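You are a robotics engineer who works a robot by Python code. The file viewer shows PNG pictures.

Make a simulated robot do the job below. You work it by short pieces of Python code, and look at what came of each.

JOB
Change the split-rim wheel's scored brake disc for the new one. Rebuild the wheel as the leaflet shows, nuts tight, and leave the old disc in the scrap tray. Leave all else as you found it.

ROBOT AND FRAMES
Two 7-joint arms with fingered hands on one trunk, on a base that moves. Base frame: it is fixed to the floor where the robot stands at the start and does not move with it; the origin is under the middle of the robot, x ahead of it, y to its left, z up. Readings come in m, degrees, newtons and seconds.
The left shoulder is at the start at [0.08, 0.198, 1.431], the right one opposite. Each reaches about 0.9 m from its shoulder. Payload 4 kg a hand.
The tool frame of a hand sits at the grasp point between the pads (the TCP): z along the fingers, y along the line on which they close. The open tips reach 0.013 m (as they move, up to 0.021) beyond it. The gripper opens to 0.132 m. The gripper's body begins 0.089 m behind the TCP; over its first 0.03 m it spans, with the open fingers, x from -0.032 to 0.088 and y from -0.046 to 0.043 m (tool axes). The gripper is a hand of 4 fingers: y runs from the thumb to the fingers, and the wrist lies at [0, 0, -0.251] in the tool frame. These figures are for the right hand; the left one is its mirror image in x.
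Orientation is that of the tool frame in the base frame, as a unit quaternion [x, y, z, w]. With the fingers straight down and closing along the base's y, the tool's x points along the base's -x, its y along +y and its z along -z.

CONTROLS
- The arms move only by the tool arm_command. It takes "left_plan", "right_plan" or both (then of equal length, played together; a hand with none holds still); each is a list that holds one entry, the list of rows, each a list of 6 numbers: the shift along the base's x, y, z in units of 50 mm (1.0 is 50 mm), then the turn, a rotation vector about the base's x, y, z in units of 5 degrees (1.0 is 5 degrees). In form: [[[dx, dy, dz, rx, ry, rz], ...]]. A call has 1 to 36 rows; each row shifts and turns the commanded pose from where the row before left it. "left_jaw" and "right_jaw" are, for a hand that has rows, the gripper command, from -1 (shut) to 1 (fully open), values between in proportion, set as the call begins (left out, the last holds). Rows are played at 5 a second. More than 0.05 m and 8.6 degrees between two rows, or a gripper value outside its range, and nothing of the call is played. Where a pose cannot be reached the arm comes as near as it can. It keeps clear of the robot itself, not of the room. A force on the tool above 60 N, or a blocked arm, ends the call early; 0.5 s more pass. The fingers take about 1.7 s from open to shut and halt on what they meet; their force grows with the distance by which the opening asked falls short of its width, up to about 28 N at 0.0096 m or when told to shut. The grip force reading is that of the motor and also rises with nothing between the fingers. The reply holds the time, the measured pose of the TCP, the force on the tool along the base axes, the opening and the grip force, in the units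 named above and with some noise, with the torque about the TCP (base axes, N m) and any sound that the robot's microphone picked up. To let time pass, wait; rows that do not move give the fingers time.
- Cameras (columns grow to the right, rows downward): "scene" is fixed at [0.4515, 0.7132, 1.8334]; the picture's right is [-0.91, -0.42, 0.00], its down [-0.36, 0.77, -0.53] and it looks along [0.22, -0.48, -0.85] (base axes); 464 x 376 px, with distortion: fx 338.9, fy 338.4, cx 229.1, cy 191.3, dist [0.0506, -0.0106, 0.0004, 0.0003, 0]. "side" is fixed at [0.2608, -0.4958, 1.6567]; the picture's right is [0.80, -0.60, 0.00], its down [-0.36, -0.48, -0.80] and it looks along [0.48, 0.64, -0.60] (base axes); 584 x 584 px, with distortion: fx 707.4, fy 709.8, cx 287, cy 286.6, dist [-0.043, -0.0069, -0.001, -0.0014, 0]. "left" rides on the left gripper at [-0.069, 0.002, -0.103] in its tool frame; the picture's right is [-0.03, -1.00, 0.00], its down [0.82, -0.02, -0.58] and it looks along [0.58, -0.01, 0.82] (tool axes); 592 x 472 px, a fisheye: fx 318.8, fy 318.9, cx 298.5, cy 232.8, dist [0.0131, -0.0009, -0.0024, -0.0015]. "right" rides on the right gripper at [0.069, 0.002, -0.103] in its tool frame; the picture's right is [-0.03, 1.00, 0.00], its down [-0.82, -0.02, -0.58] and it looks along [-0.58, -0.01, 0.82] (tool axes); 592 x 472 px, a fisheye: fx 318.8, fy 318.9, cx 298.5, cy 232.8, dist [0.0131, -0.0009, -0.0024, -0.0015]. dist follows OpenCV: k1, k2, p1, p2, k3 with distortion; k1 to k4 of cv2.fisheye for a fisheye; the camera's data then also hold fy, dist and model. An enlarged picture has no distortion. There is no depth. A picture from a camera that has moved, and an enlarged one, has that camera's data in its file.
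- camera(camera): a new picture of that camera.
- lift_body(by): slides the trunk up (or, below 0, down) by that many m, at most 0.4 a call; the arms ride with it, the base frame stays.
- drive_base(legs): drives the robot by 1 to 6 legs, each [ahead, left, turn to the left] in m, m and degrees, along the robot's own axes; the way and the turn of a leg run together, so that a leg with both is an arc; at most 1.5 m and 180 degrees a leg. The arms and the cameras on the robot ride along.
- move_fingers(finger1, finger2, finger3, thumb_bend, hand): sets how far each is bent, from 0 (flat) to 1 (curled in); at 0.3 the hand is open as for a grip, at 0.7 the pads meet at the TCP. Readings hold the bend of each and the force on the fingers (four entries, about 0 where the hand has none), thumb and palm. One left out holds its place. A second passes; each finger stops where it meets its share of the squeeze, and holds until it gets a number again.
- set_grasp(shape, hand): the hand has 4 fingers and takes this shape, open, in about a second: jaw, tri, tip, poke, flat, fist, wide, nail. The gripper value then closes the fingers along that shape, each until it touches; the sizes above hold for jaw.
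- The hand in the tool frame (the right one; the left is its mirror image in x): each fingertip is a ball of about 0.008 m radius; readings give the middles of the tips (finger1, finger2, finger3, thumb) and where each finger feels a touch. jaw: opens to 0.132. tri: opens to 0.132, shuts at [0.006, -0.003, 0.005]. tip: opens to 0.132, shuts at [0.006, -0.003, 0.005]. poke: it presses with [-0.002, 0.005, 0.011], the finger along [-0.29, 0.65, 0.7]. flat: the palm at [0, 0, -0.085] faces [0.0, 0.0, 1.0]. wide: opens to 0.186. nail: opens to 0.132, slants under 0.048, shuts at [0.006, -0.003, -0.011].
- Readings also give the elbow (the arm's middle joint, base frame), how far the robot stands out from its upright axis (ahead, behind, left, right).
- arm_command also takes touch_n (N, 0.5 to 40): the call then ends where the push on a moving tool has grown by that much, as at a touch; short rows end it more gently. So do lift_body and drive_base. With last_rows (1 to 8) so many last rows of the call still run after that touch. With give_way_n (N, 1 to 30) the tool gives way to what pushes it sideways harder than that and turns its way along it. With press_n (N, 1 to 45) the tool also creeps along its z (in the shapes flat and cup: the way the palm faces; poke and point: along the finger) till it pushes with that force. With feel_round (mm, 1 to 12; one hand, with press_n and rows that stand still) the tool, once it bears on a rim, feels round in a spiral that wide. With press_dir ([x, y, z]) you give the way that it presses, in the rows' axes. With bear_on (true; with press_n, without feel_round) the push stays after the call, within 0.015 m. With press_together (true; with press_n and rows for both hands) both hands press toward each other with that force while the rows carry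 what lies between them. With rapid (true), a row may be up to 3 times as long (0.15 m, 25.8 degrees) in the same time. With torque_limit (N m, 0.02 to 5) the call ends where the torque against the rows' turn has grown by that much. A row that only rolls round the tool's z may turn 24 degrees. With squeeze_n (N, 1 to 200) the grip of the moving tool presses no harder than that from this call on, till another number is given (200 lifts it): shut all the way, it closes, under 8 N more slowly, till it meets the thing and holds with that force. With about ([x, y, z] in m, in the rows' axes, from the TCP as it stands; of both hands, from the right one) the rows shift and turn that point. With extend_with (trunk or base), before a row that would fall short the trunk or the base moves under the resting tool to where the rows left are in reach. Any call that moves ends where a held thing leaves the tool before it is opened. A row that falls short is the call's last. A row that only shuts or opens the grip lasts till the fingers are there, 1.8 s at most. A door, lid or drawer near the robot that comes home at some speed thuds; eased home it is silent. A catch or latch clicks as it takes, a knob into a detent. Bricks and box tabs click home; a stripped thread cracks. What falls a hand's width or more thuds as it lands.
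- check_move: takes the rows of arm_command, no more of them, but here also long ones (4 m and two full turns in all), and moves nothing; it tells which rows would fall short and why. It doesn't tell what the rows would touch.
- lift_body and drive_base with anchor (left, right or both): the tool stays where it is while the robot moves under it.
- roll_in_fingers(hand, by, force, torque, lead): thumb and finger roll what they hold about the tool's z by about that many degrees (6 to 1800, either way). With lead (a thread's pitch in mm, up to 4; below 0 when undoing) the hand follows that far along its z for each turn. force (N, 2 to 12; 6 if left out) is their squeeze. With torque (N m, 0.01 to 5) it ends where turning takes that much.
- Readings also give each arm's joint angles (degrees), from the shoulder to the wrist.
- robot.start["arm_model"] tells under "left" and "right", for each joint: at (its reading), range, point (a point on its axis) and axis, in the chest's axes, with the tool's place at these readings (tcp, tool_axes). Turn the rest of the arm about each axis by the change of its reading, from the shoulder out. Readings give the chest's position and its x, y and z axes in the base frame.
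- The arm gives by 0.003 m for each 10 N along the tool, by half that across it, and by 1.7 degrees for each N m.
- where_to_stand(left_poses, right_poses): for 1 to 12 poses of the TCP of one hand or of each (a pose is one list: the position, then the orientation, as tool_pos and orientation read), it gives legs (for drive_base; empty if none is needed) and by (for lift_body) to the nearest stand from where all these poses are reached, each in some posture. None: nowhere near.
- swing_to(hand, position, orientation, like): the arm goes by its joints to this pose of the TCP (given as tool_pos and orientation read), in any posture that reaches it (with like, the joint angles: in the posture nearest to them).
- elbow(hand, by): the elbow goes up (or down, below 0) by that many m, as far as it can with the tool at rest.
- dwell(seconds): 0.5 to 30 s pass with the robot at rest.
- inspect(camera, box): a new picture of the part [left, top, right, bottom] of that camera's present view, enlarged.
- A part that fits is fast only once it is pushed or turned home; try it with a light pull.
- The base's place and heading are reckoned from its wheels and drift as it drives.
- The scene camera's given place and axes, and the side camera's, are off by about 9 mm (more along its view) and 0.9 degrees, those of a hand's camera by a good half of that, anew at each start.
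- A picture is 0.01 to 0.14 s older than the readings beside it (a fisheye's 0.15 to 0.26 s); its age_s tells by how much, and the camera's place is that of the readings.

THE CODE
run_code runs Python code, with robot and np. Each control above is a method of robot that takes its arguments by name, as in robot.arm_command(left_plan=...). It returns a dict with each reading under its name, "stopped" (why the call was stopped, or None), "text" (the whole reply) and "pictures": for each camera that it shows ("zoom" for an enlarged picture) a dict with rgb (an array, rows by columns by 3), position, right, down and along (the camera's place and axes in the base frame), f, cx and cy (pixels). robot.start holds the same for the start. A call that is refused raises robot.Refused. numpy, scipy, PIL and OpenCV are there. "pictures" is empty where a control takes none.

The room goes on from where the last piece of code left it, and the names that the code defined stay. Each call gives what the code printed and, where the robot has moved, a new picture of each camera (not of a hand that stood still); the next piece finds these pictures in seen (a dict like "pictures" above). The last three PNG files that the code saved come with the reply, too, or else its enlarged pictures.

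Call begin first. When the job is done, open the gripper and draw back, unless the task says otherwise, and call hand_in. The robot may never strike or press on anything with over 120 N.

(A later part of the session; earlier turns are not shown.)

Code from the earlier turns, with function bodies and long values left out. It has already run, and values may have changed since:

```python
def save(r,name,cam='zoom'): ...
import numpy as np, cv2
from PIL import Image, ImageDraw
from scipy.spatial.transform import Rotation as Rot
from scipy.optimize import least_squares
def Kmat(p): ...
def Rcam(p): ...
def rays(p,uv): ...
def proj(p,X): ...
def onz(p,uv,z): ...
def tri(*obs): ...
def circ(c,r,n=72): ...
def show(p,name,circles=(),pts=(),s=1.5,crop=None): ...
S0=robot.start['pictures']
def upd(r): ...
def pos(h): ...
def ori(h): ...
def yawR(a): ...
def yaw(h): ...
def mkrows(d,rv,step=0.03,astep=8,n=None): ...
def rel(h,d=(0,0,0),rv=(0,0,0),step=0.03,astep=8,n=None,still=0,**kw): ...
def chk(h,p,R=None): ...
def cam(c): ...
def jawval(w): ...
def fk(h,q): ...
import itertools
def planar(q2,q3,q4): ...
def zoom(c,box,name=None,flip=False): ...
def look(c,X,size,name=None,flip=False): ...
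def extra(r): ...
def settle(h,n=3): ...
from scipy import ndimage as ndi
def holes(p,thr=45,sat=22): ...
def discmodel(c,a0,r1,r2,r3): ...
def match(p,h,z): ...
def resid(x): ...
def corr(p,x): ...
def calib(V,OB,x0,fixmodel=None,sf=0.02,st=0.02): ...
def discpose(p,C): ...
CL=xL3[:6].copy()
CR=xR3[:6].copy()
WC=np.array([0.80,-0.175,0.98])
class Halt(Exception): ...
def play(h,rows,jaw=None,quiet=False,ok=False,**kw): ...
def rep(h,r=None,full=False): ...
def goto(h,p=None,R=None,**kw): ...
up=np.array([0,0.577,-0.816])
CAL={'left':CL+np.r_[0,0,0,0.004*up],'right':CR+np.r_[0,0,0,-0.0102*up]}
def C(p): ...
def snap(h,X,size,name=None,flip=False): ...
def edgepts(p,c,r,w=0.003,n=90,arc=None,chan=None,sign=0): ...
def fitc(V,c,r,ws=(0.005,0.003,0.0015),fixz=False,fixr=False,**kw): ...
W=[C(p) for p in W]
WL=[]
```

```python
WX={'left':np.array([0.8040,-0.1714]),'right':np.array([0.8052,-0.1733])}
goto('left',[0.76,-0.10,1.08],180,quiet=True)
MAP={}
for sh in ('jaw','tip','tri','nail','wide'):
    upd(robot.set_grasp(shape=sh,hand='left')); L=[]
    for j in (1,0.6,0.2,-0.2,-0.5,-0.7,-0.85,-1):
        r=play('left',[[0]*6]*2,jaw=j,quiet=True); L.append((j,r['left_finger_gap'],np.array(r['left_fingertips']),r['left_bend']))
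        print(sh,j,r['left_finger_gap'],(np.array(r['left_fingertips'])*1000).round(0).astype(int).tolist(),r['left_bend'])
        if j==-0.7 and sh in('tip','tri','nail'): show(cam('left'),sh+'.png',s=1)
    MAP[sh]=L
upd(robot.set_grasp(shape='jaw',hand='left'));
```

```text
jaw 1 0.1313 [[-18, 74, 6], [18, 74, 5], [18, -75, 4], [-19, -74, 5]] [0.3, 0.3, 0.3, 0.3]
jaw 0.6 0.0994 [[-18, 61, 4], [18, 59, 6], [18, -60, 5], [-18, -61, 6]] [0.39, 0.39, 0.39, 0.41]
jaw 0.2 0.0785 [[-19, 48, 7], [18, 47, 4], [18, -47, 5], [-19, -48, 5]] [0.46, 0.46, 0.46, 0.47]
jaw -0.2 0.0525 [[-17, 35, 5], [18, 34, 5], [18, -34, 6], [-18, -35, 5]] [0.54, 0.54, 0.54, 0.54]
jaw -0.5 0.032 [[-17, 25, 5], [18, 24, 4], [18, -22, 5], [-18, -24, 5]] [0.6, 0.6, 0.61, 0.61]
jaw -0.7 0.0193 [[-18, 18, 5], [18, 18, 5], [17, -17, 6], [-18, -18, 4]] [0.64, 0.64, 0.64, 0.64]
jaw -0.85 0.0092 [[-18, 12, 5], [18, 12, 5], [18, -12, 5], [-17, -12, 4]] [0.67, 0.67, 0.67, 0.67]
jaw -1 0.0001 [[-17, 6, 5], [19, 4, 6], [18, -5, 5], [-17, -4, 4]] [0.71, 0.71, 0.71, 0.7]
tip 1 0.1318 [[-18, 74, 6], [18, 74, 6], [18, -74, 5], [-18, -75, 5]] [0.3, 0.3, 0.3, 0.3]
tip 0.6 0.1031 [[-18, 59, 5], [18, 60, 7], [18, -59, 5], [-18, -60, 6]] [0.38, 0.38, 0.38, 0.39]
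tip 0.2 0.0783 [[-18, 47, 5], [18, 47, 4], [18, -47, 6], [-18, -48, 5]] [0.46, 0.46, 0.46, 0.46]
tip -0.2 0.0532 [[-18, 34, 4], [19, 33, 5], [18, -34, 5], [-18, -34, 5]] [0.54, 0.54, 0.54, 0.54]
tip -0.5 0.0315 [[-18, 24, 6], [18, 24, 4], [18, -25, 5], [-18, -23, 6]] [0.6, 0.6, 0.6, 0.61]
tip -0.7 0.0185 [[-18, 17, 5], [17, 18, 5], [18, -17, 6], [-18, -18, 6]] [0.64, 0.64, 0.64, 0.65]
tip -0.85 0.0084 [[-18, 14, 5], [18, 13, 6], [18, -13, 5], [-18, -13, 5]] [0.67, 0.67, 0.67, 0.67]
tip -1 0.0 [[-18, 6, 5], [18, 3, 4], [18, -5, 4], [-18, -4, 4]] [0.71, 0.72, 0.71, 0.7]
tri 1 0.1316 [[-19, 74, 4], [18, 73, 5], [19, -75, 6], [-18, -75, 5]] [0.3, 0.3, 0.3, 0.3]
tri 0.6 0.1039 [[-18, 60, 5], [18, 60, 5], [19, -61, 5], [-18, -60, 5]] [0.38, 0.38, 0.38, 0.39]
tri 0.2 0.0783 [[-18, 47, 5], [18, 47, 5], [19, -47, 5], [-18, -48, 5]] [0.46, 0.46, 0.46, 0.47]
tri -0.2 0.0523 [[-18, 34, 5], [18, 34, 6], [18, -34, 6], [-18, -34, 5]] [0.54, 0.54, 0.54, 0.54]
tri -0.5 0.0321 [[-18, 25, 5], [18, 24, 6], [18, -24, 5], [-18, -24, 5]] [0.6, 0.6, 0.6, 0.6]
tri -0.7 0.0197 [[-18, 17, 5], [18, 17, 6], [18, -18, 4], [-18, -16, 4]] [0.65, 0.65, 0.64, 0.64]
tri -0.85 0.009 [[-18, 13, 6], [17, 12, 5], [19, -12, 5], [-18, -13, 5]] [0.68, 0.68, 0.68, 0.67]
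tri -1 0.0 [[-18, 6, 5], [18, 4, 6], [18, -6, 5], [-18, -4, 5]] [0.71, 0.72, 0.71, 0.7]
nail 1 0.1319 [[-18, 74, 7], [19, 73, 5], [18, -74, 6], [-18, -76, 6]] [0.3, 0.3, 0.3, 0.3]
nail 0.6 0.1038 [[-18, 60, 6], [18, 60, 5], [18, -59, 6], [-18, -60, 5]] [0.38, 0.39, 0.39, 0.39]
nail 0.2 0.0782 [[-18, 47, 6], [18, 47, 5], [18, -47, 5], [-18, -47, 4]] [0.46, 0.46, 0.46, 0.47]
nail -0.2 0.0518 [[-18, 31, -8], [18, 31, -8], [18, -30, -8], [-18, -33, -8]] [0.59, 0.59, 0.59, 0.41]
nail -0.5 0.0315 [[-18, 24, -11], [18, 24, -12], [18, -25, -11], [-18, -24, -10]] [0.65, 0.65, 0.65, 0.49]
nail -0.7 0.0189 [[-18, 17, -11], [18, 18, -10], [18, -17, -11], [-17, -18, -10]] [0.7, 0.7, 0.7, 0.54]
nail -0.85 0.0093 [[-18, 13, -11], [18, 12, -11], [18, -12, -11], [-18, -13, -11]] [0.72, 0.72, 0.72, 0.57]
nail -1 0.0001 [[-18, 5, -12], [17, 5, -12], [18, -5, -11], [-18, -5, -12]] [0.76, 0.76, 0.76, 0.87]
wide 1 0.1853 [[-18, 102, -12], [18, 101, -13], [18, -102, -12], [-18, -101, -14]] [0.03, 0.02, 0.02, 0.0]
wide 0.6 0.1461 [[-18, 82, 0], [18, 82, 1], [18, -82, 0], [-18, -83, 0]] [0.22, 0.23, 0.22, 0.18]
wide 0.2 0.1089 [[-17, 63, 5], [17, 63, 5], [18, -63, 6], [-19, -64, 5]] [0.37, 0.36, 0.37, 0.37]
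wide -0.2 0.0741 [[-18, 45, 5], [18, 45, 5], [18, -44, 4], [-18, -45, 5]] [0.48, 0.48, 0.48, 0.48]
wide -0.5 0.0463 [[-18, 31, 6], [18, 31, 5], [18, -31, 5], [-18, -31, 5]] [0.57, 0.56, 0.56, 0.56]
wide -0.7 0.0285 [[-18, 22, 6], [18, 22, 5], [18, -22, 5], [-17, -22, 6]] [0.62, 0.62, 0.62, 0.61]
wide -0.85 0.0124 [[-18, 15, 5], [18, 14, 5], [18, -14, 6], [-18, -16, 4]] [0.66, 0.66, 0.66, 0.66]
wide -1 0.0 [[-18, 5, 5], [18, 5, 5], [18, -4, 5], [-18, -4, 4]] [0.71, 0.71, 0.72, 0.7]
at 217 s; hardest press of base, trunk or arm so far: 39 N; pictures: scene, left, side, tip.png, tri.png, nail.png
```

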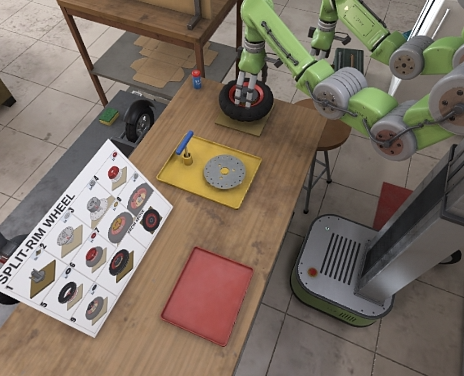

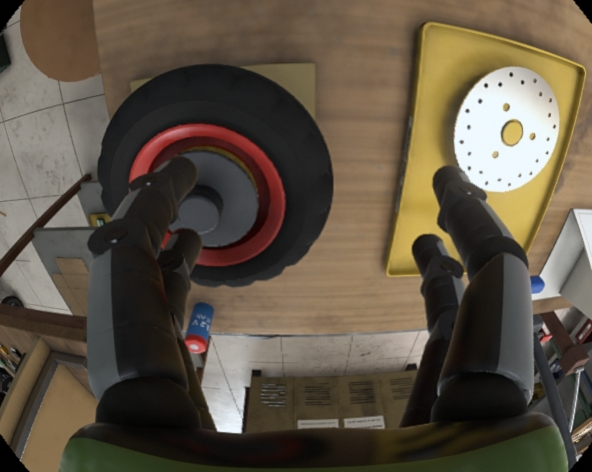

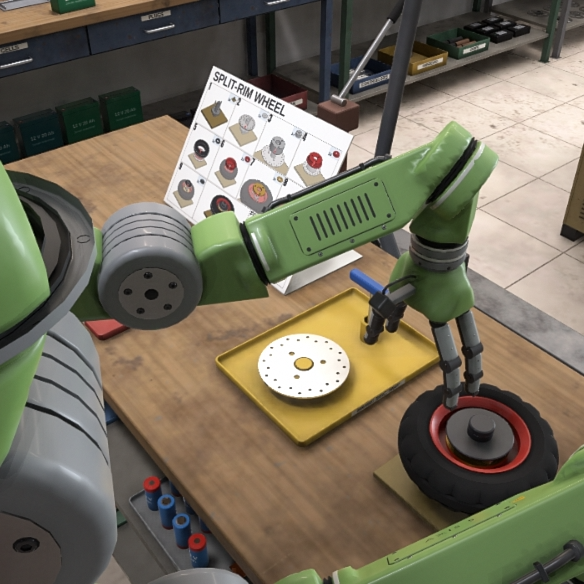

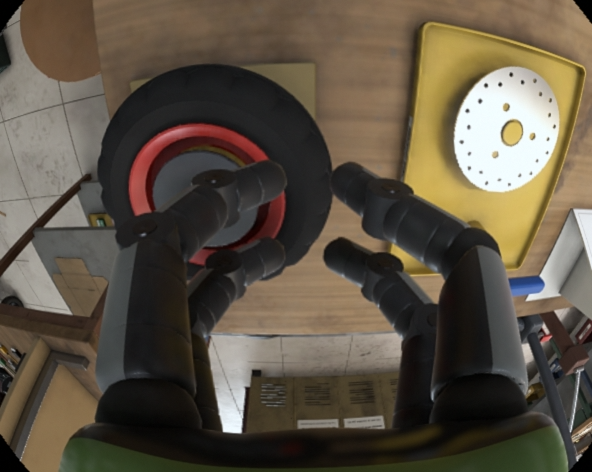

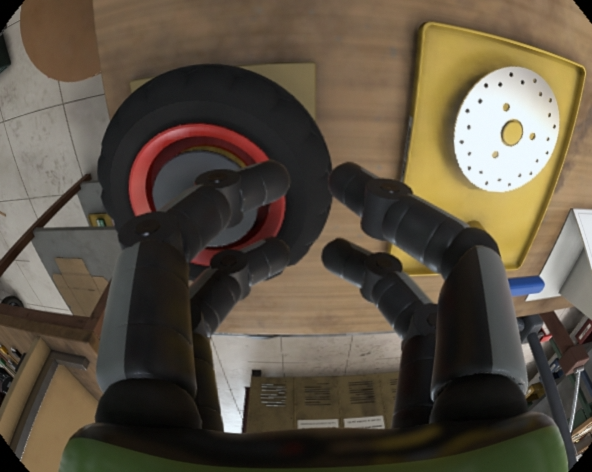

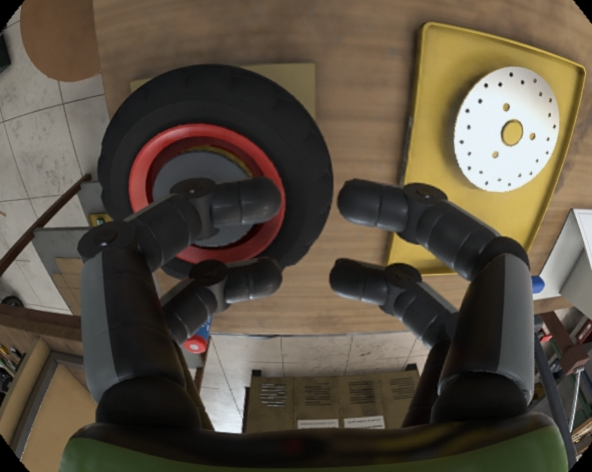

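```python
def fine(h,p,R=None,tol=0.0005,n=3,**kw):
    for i in range(n):
        goto(h,p,R,still=2,quiet=True,**kw)
        if np.linalg.norm(pos(h)-p)<tol: break
    rep(h)
def jaw(h,w=None,v=None,n=2,**kw):
    return play(h,[[0]*6]*n,jaw=jawval(w) if v is None else v,**kw)
def P3(xy,z): return np.array([xy[0],xy[1],z])
goto('left',P3(WX['left'],1.04),180,jaw=jawval(0.04),quiet=True)
fine('left',P3(WX['left'],1.02),180)
fine('left',P3(WX['left'],1.000),180,step=0.005,tol=0.001)
jaw('left',v=-1,squeeze_n=20,n=8); rep('left',full=True)
look('side',P3(WX['left'],0.99),0.16,'a.png');
```

```text
l p [ 0.8066 -0.1715  1.0199] yaw 179.8 tilt [-0.  -0.5] F [0.3, -0.6, 0.5] M [0.0, 0.01, 0.03] gap 0.0399 grip 0.0 
l p [ 0.8043 -0.1715  0.9997] yaw 179.8 tilt [0.1 0.1] F [-0.2, -0.3, 0.4] M [-0.01, 0.04, -0.04] gap 0.0399 grip 0.0 
l p [ 0.8042 -0.1737  0.9987] yaw -179.9 tilt [-0.2 -0. ] F [-1.7, -4.3, 0.3] M [-0.03, -0.04, 0.08] gap 0.0046 grip 19.5 
l p [ 0.8042 -0.1737  0.9987] yaw -179.9 tilt [-0.2 -0. ] F [-1.7, -4.3, 0.3] M [-0.03, -0.04, 0.08] gap 0.0046 grip 19.5 
  ff [25.2, 19.0, 20.5, 0.0, 15.1, 0.0] bend [0.7, 0.69, 0.69, 0.71] tips [[-0.0175, 0.0075, 0.0045], [0.0179, 0.0108, 0.004], [0.0178, -0.011, 0.0053], [-0.0201, -0.0029, 0.0014]] q [-29.5, 57.9, 5.4, 25.3, 145.8, 107.4, 85.2]
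at 228 s; hardest press of base, trunk or arm so far: 39 N; pictures: scene, left, side, a.png
```

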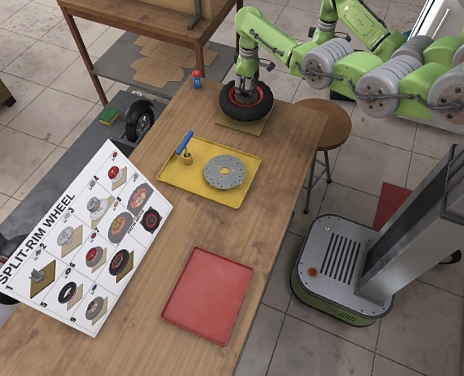

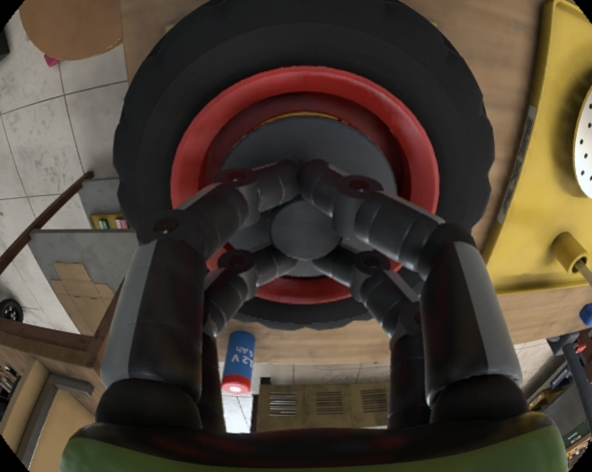

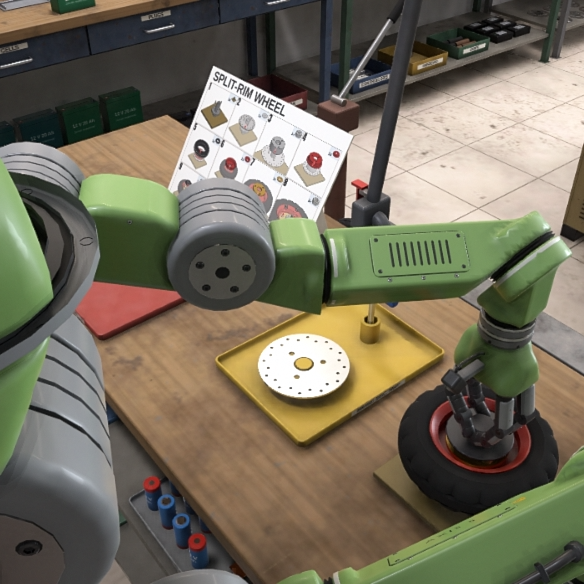

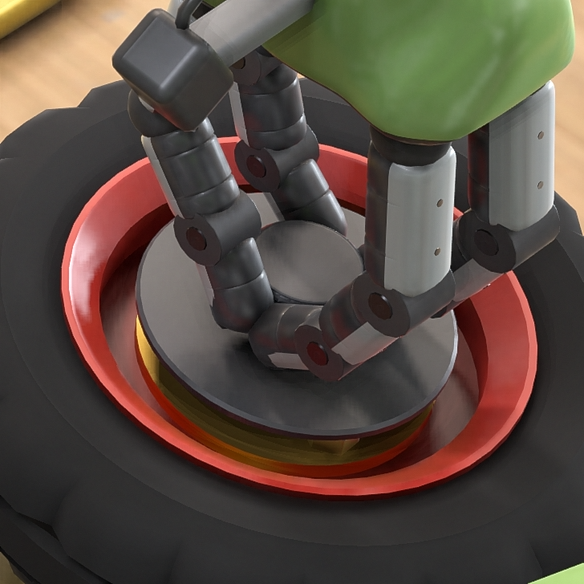

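```python
r=rel('left',(0,0,0.012),step=0.001,touch_n=8); rep('left',full=True)
r=upd(robot.dwell(seconds=0.5)); rep('left')
look('side',P3(WX['left'],0.99),0.16,'a.png');
```

```text
> heard: pop
l p [ 0.8051 -0.1722  1.0118] yaw -179.9 tilt [0. 0.] F [-0.2, 0.3, -0.6] M [0.0, 0.0, 0.01] gap 0.0049 grip 14.2 
l p [ 0.8051 -0.1722  1.0118] yaw -179.9 tilt [0. 0.] F [-0.2, 0.3, -0.6] M [0.0, 0.0, 0.01] gap 0.0049 grip 14.2 
  ff [21.1, 14.1, 21.2, 0.1, 14.8, 0.0] bend [0.7, 0.69, 0.68, 0.7] tips [[-0.0175, 0.0075, 0.0045], [0.0182, 0.0098, 0.0045], [0.0178, -0.011, 0.0053], [-0.0203, -0.0038, 0.0024]] q [-29.5, 56.4, 8.3, 26.3, 144.1, 110.7, 83.5]
l p [ 0.8047 -0.172   1.0115] yaw -180.0 tilt [0.  0.1] F [-0.6, -0.3, -0.6] M [0.02, 0.01, -0.02] gap 0.0049 grip 13.8
at 231 s; hardest press of base, trunk or arm so far: 39 N; pictures: scene, left, side, a.png
```

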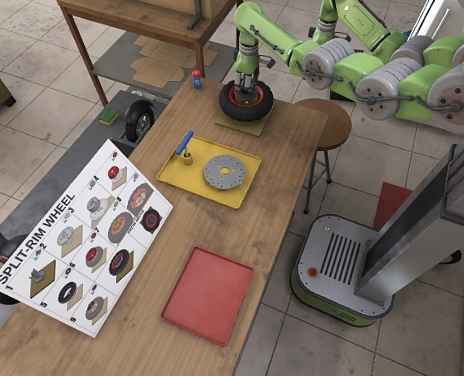

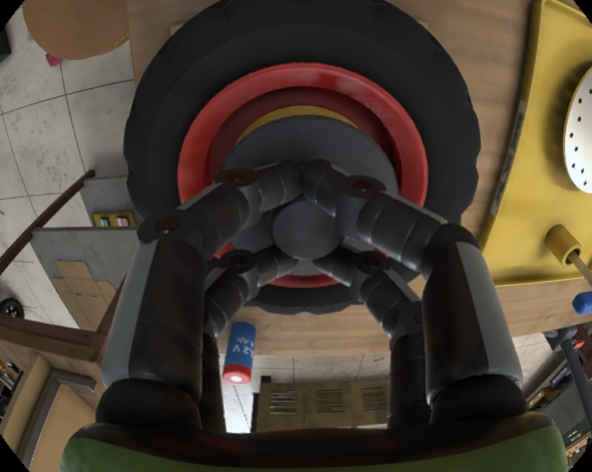

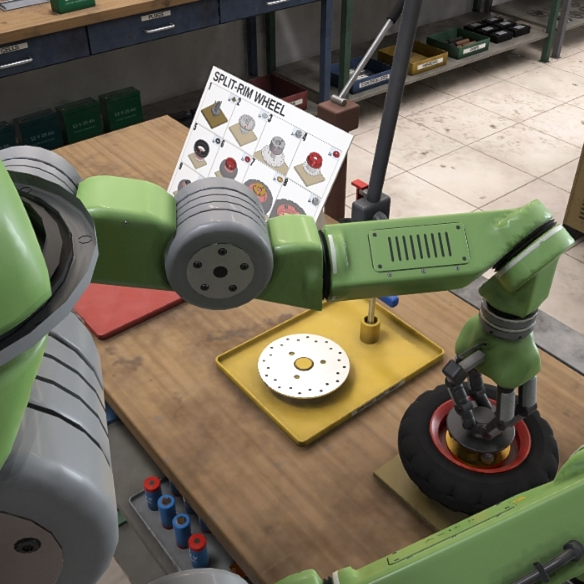

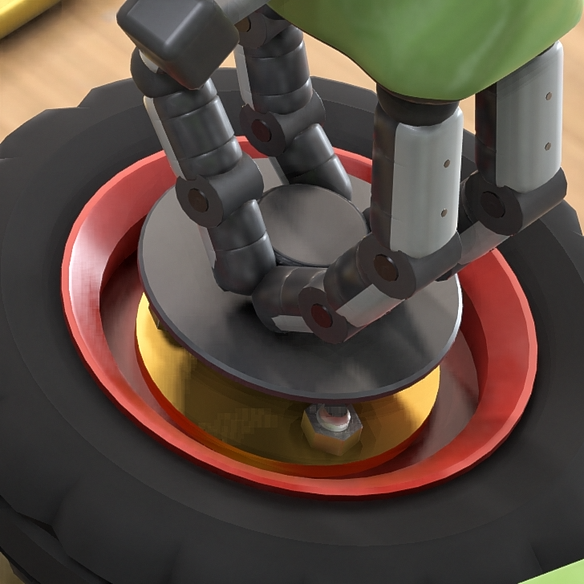

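```python
rel('left',(0,0,0.06),step=0.015)
goto('right',[0.62,-0.58,1.05],0)
r=upd(robot.lift_body(by=-0.07,anchor='both')); extra(r); rep('left',full=True); rep('right',full=True); print(r['chest position'])
goto('left',[0.76,0.05,1.07],180,quiet=True); goto('left',[0.775,0.31,1.05],180,quiet=True); goto('left',[0.775,0.31,0.94],180,still=2)
look('side',P3((0.775,0.31),0.91),0.2,'a.png'); look('side',P3(WX['left'],0.97),0.14,'b.png');
```

```text
l p [ 0.806  -0.1723  1.073 ] yaw -180.0 tilt [0.  0.1] F [-0.3, 0.0, -1.2] M [0.0, 0.04, 0.0] gap 0.0049 grip 13.7 
r p [ 0.6199 -0.5808  1.048 ] yaw -0.1 tilt [-0.2  0.1] F [-0.6, 1.1, -0.1] M [-0.05, -0.03, -0.01] gap 0.1309 grip 0.2 
  > right hand out of reach, approached as far as the arm can: row 1
l p [ 0.8046 -0.1731  1.0724] yaw -180.0 tilt [0.  0.1] F [0.6, 0.1, -0.4] M [0.02, 0.01, -0.01] gap 0.0049 grip 14.3 
  ff [24.2, 16.0, 24.5, 0.0, 19.9, 0.0] bend [0.7, 0.7, 0.69, 0.7] tips [[-0.0175, 0.0075, 0.0045], [0.0174, 0.0071, 0.0028], [0.0178, -0.011, 0.0053], [-0.0203, -0.0038, 0.0024]] q [-29.4, 54.1, 18.4, 29.0, 135.1, 126.6, 74.4]
r p [ 0.6192 -0.5814  1.0501] yaw -0.1 tilt [-0.1 -0.1] F [-0.4, -0.8, -0.6] M [-0.02, -0.01, 0.0] gap 0.1309 grip 0.1 
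  ff [0.0, 0.0, 0.0, 0.1, 0.0, 0.0] bend [0.3, 0.3, 0.3, 0.3] tips [[0.0184, 0.0737, 0.0045], [-0.0179, 0.0737, 0.0052], [-0.0178, -0.0735, 0.0057], [0.0177, -0.0737, 0.0058]] q [42.0, 0.0, 71.1, 39.9, 122.9, 144.0, -8.8]
[0.1906, -0.0712, 1.4158]
l p [0.7736 0.3086 0.9393] yaw 179.9 tilt [0. 0.] F [-0.8, -0.8, -1.2] M [0.0, 0.0, 0.01] gap 0.0048 grip 14.4
at 243 s; hardest press of base, trunk or arm so far: 39 N; pictures: scene, right, left, side, a.png, b.png
```

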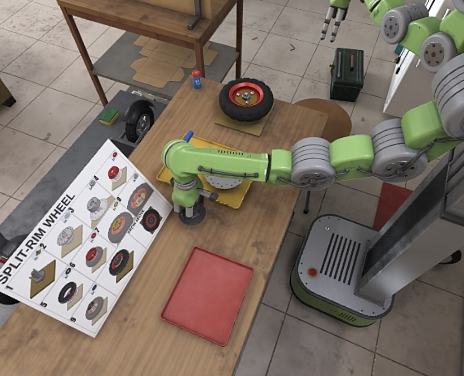

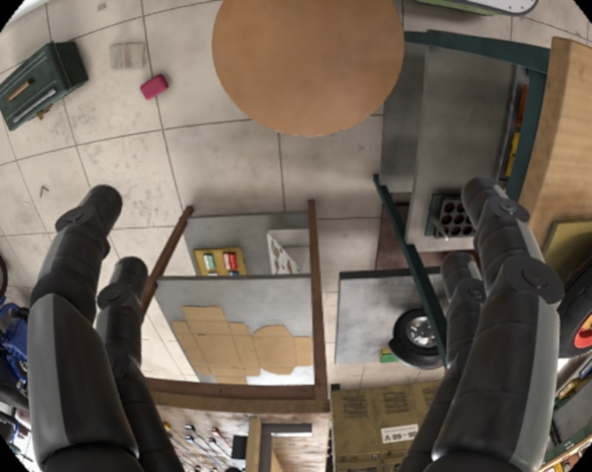

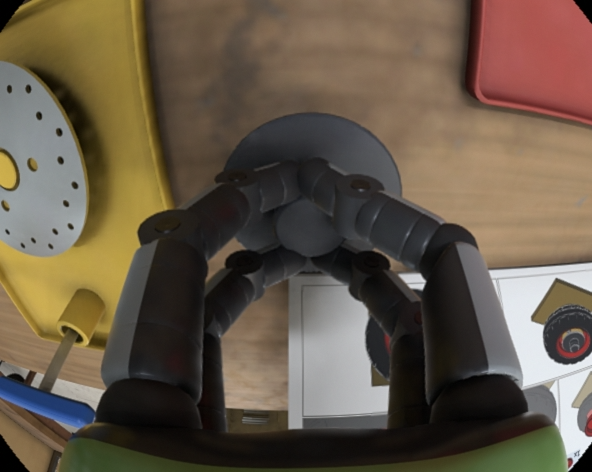

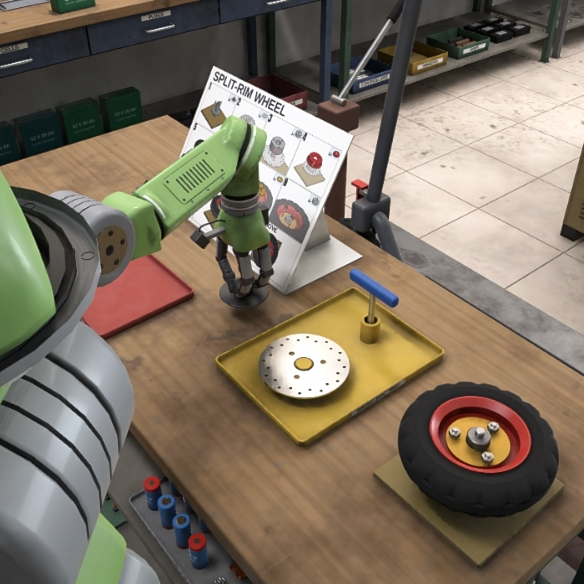

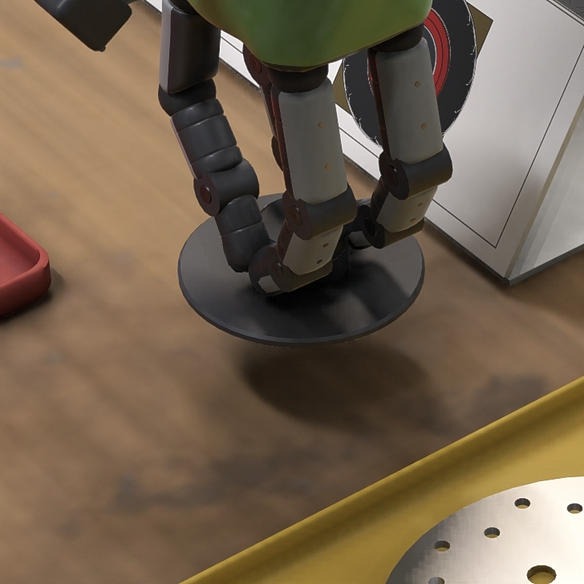

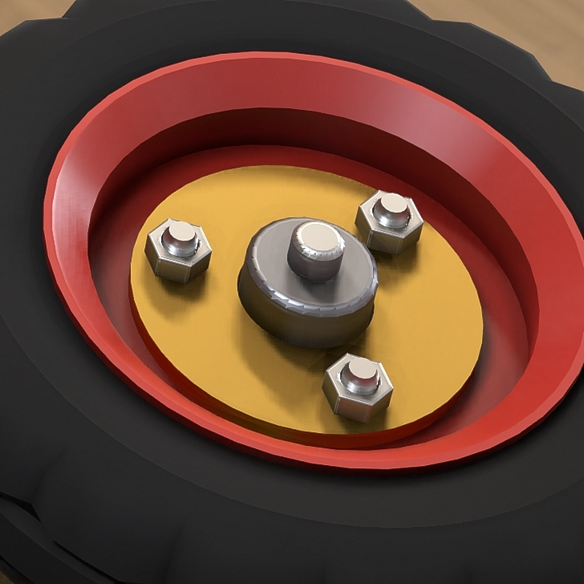

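```python
goto('left',[0.775,0.31,0.92],180,quiet=True)
r=rel('left',(0,0,-0.03),step=0.002,touch_n=3); CAP_PLACE=pos('left').copy()
play('left',[[0]*6]*4,press_n=2); print(pos('left'))
CAP_PLACE=pos('left').copy()
jaw('left',0.045,n=5); rel('left',(0,0,0.06),step=0.015); jaw('left',v=1,quiet=True)
pc=snap('left',P3(CAP_PLACE,0.89),0.14,'a.png')
goto('left',[0.76,0.25,1.06],180)
```

```text
> stopped in row 11 (left hand): the force on the tool changed by as much as was asked; the commanded pose now lies on the row's line, as far along as the tool got
l p [0.7761 0.3097 0.9008] yaw 179.9 tilt [ 0.1 -0. ] F [-0.1, 0.0, 0.6] M [-0.01, -0.03, 0.02] gap 0.0042 grip 17.3 STOP
l p [0.7762 0.3093 0.9007] yaw -180.0 tilt [0.1 0.1] F [-0.4, 1.3, 2.5] M [0.02, -0.07, 0.03] gap 0.0042 grip 13.7 
[0.7762 0.3093 0.9007]
l p [0.7752 0.3111 0.8998] yaw 179.9 tilt [0. 0.] F [0.5, 0.5, -0.2] M [0.0, 0.01, 0.01] gap 0.0257 grip 1.4 
l p [0.7772 0.3102 0.9604] yaw 179.9 tilt [0. 0.] F [0.1, -0.6, -0.1] M [-0.02, 0.02, 0.01] gap 0.0434 grip 0.9 
l p [0.7566 0.2497 1.0607] yaw -179.5 tilt [0.1 0.1] F [-0.5, 0.0, -1.1] M [0.04, -0.03, -0.02] gap 0.1319 grip 0.0
at 254 s; hardest press of base, trunk or arm so far: 39 N; pictures: scene, left, side, a.png
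```

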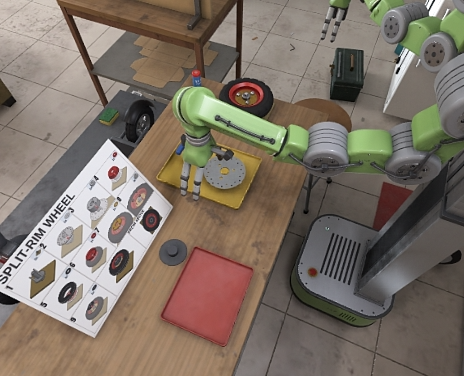

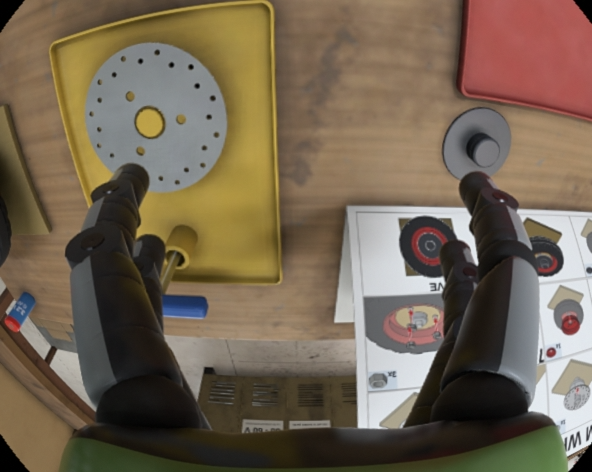

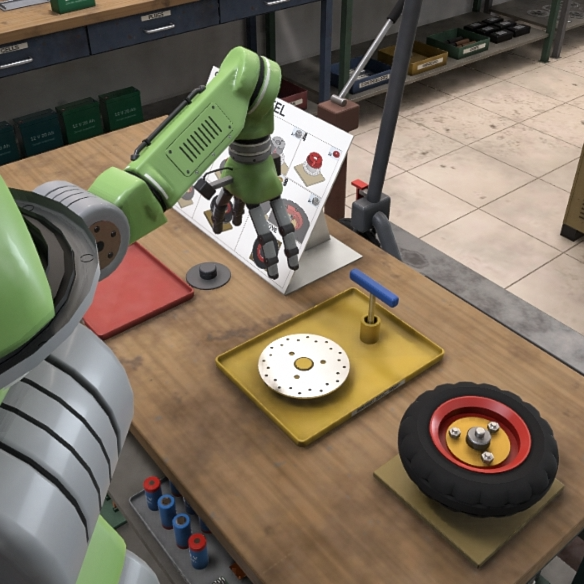

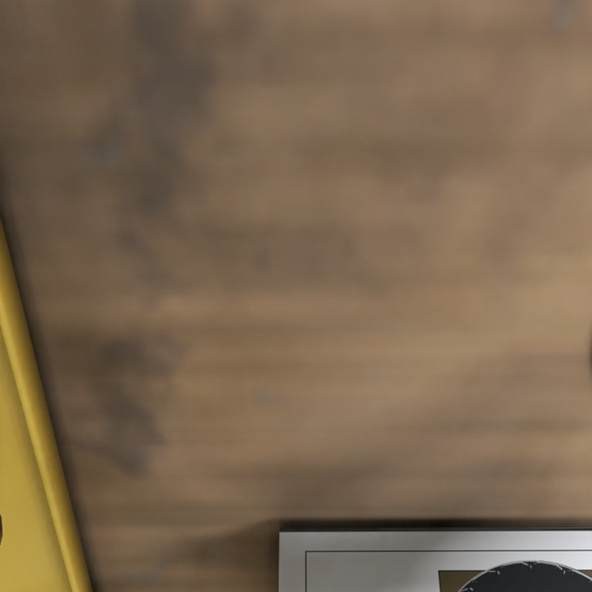

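```python
p=cam('side'); d=np.abs(cv2.GaussianBlur(p['rgb'].astype(np.float32),(0,0),1)-cv2.GaussianBlur(S0['side']['rgb'].astype(np.float32),(0,0),1)).mean(2)
Image.fromarray(np.clip(d*5,0,255).astype(np.uint8)).save('a.png')
look('side',[0.78,0.43,0.89],0.2,'b.png')
goto('left',[0.77,0.42,1.0],180,still=3)
pc=snap('left',[0.78,0.43,0.89],0.14,'c.png')
```

```text
l p [0.7739 0.421  1.0011] yaw 179.8 tilt [-0.1 -0.1] F [0.8, 0.1, -1.0] M [-0.03, 0.0, 0.0] gap 0.1319 grip 0.0
at 256 s; hardest press of base, trunk or arm so far: 39 N; pictures: scene, left, side, a.png, b.png, c.png
```

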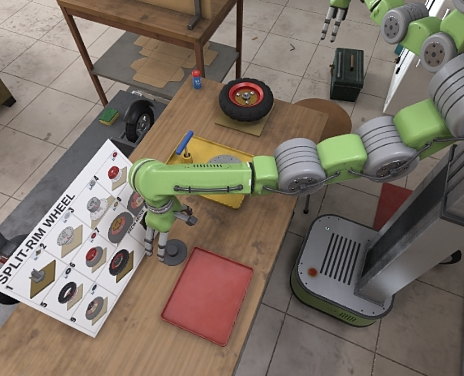

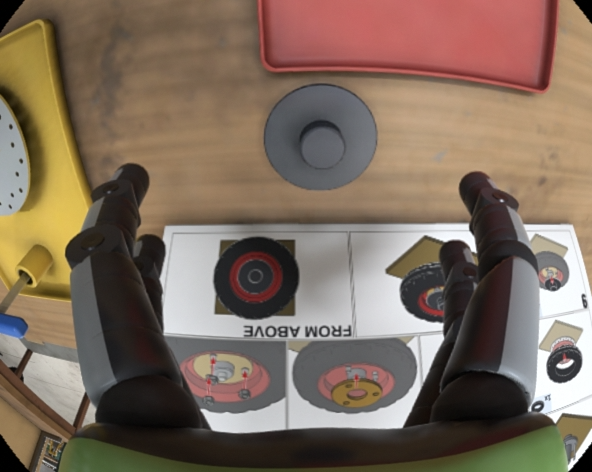

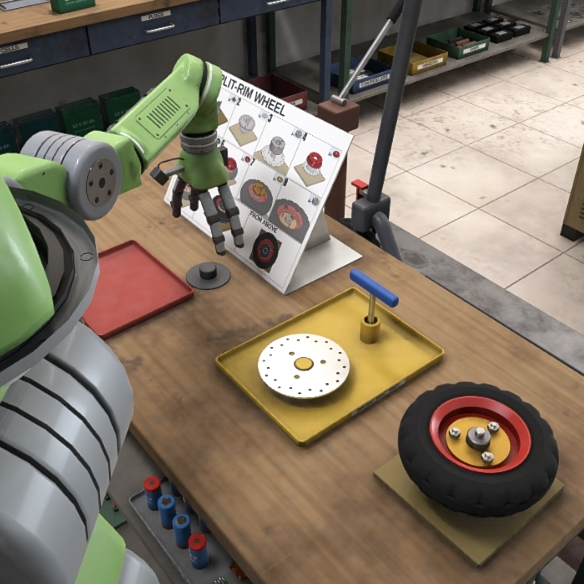

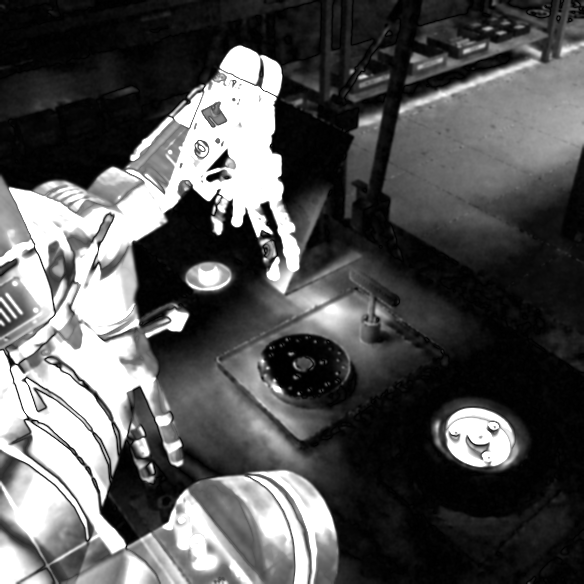

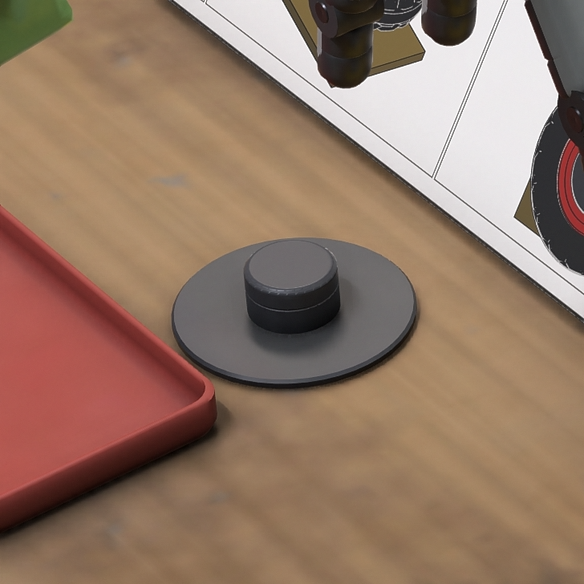

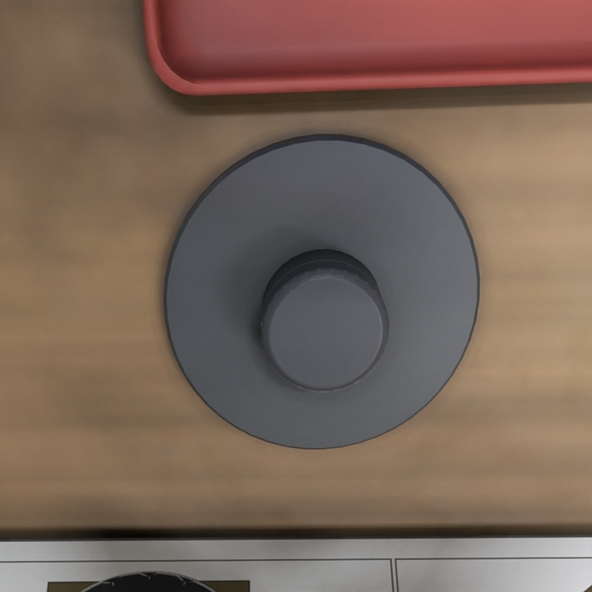

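```python
print('cap',fitc([pc],[0.78,0.436,0.885],0.042,fixz=True))
goto('left',[0.76,0.25,1.06],180,quiet=True)
TW=np.array([0.895,0.12,0.95]); TV=[]
for P,a in [((0.80,0.12,1.00),180),((0.86,0.12,1.06),180),((0.86,0.17,1.06),110)]:
    goto('left',P,a,still=5); TV.append(snap('left',TW,0.17,'t%d.png'%len(TV)))
```

```text
cap (array([0.7756, 0.4348, 0.885 , 0.0415]), 0.19, [90])
l p [0.8001 0.1189 0.999 ] yaw 179.7 tilt [-0.  -0.2] F [-0.5, 0.3, 0.4] M [0.03, 0.0, -0.03] gap 0.1319 grip 0.0 
l p [0.8593 0.1214 1.0607] yaw -179.9 tilt [-0.   0.1] F [0.1, -1.3, -0.6] M [0.01, 0.02, -0.01] gap 0.1319 grip 0.1 
l p [0.8607 0.1708 1.0606] yaw 110.0 tilt [-0.3  0. ] F [0.2, 0.0, 0.3] M [0.03, -0.02, -0.01] gap 0.1319 grip 0.0
at 265 s; hardest press of base, trunk or arm so far: 39 N; pictures: scene, left, side, t0.png, t1.png, t2.png
```

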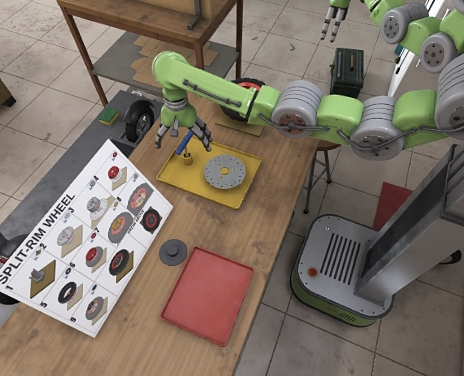

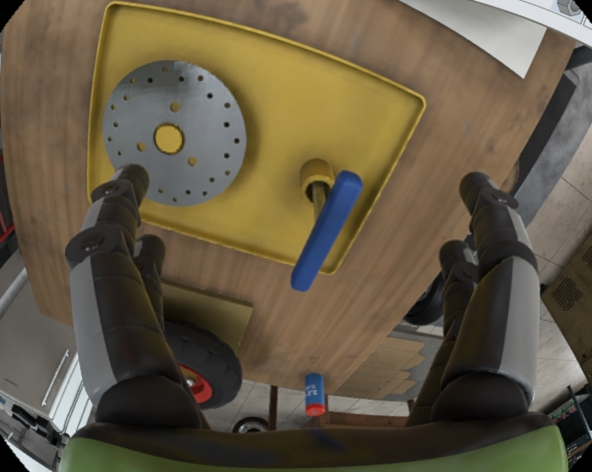

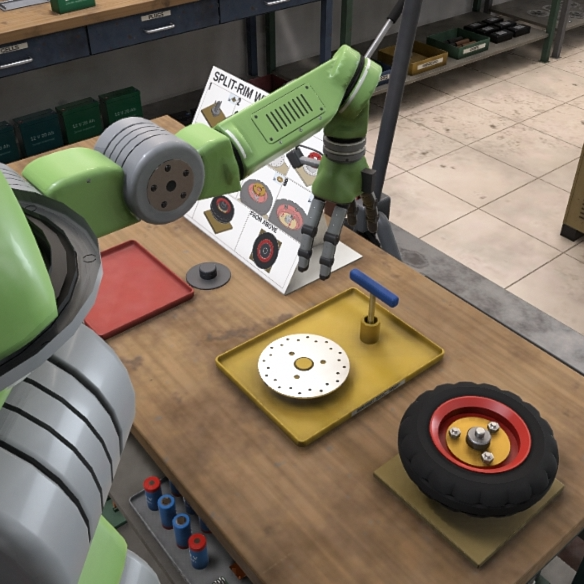

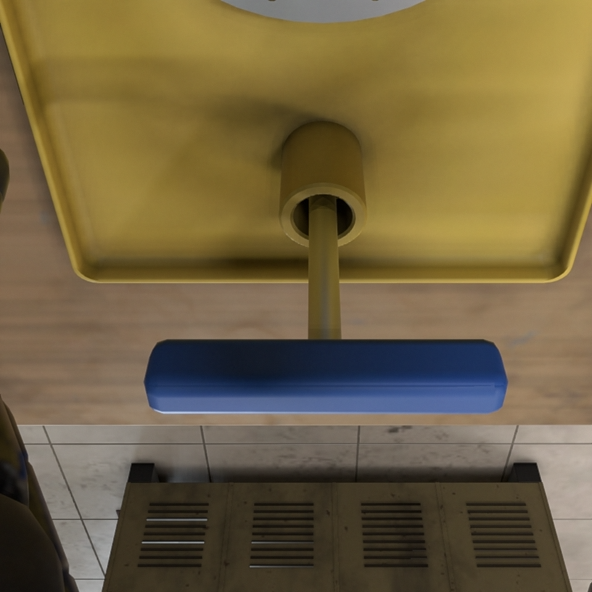

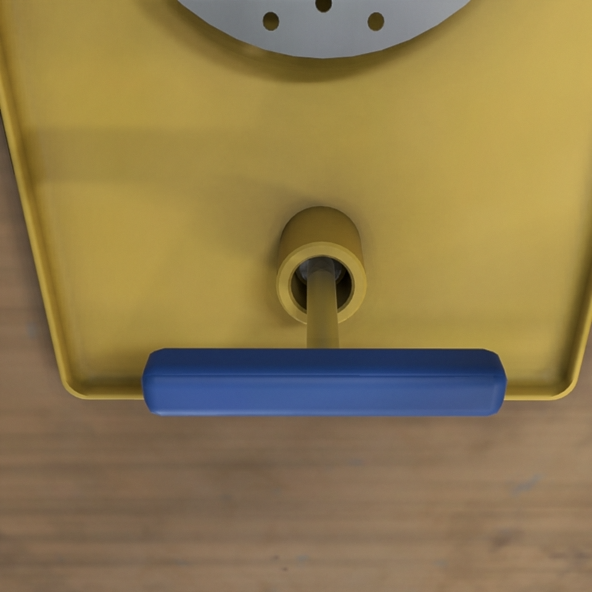

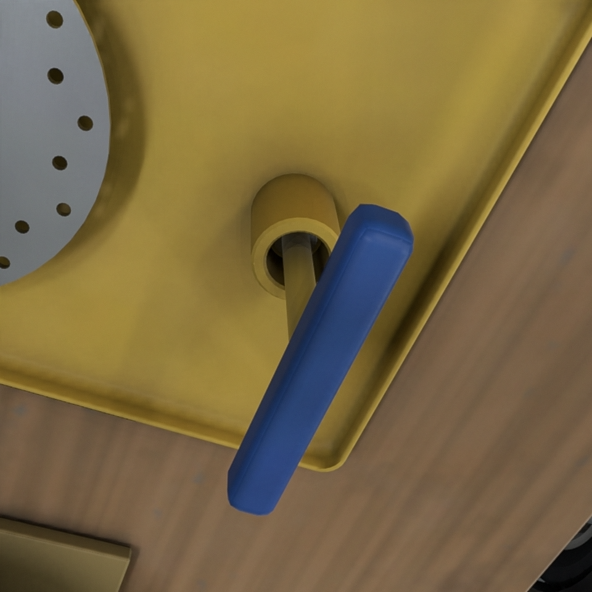

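```python
print('holder top',tri((TV[0],(323,215)),(TV[1],(321,283)),(TV[2],(296,258))))
hc=tri((TV[0],(323,215)),(TV[1],(321,283)),(TV[2],(296,258)))[0]
print(fitc(TV[:2],hc,0.0145,ws=(0.002,0.001)),fitc(TV[:2],hc,0.0105,ws=(0.0015,0.001)))
# handle: fit a rounded box to blue silhouettes
def bluepts(p):
    im=np.asarray(p['rgb']).astype(int); m=(im[...,2]>im[...,0]+14)&(im[...,2]>1.4*im[...,0])
    lab,n=ndi.label(m); cnt=np.bincount(lab.ravel()); cnt[0]=0; m=ndi.binary_fill_holes(lab==cnt.argmax())
    ys,xs=np.nonzero(m); return cv2.convexHull(np.c_[xs,ys].astype(np.float32))[:,0]
DIRS=np.stack([np.cos(np.linspace(0,2*np.pi,48,endpoint=False)),np.sin(np.linspace(0,2*np.pi,48,endpoint=False))],1)
SPH=np.array([[np.cos(a)*np.cos(b),np.sin(a)*np.cos(b),np.sin(b)] for a in np.linspace(0,2*np.pi,16,endpoint=False) for b in np.linspace(-1.4,1.4,9)])
def boxpts(c,R,hs,rr):
    cs=np.array(list(itertools.product((-1,1),repeat=3)))*(np.array(hs)-rr)
    return R.apply((cs[:,None]+SPH[None]*rr).reshape(-1,3))+c
def fithandle(V,x0):
    B=[(bluepts(p)@DIRS.T).max(0) for p in V]
    def f(x):
        X=boxpts(x[:3],Rot.from_euler('z',x[3],degrees=True),x[4:7],x[7])
        return np.concatenate([(proj(p,X)@DIRS.T).max(0)-b for p,b in zip(V,B)])
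    s=least_squares(f,x0,x_scale=[.001]*3+[1]+[.001]*4); return s.x,np.sqrt(np.mean(s.fun**2))
print(fithandle(TV,[0.895,0.12,0.99,0,0.007,0.045,0.007,0.003]))
NV=[]
goto('left',[0.82,0.05,1.07],180,quiet=True)
for P,a in [((0.804,-0.171,1.04),180),((0.804,-0.171,1.04),90),((0.804,-0.171,1.04),0)]:
    goto('left',P,a,still=5); NV.append(snap('left',P3(WX['left'],0.97),0.11,'t%d.png'%len(NV)))
rep('left',full=True)
```

```text
holder top (array([0.8932, 0.1236, 0.9232]), [0.1, 0.1, 0.0])
(array([0.8922, 0.1236, 0.9263, 0.0153]), 0.19, [74, 71]) (array([0.8942, 0.1235, 0.9228, 0.0108]), 0.07, [78, 77])
(array([0.8937, 0.1234, 0.9901, 0.8653, 0.0073, 0.0495, 0.0082, 0.0041]), np.float64(0.5882542138220576))
l p [ 0.8047 -0.1708  1.0403] yaw -179.9 tilt [-0.3 -0.1] F [-0.9, 0.4, -0.5] M [0.01, -0.02, 0.0] gap 0.1319 grip 0.0 
l p [ 0.8009 -0.1714  1.041 ] yaw 89.8 tilt [0. 0.] F [0.1, 0.4, -0.2] M [0.02, 0.03, -0.02] gap 0.1319 grip 0.0 
l p [ 0.8063 -0.1717  1.0398] yaw 0.1 tilt [-0.2  0.1] F [-0.2, -0.7, 0.3] M [0.02, 0.01, -0.02] gap 0.1319 grip 0.0 
l p [ 0.8063 -0.1717  1.0398] yaw 0.1 tilt [-0.2  0.1] F [-0.2, -0.7, 0.3] M [0.02, 0.01, -0.02] gap 0.1319 grip 0.0 
  ff [0.0, 0.1, 0.1, 0.0, 0.0, 0.0] bend [0.3, 0.3, 0.3, 0.3] tips [[-0.0176, 0.0742, 0.0046], [0.0182, 0.0742, 0.0052], [0.018, -0.0739, 0.0048], [-0.0184, -0.0741, 0.0047]] q [-29.2, 54.3, 22.5, 15.7, 142.9, 113.4, -98.1]
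at 278 s; hardest press of base, trunk or arm so far: 39 N; pictures: scene, left, side, t0.png, t1.png, t2.png
```

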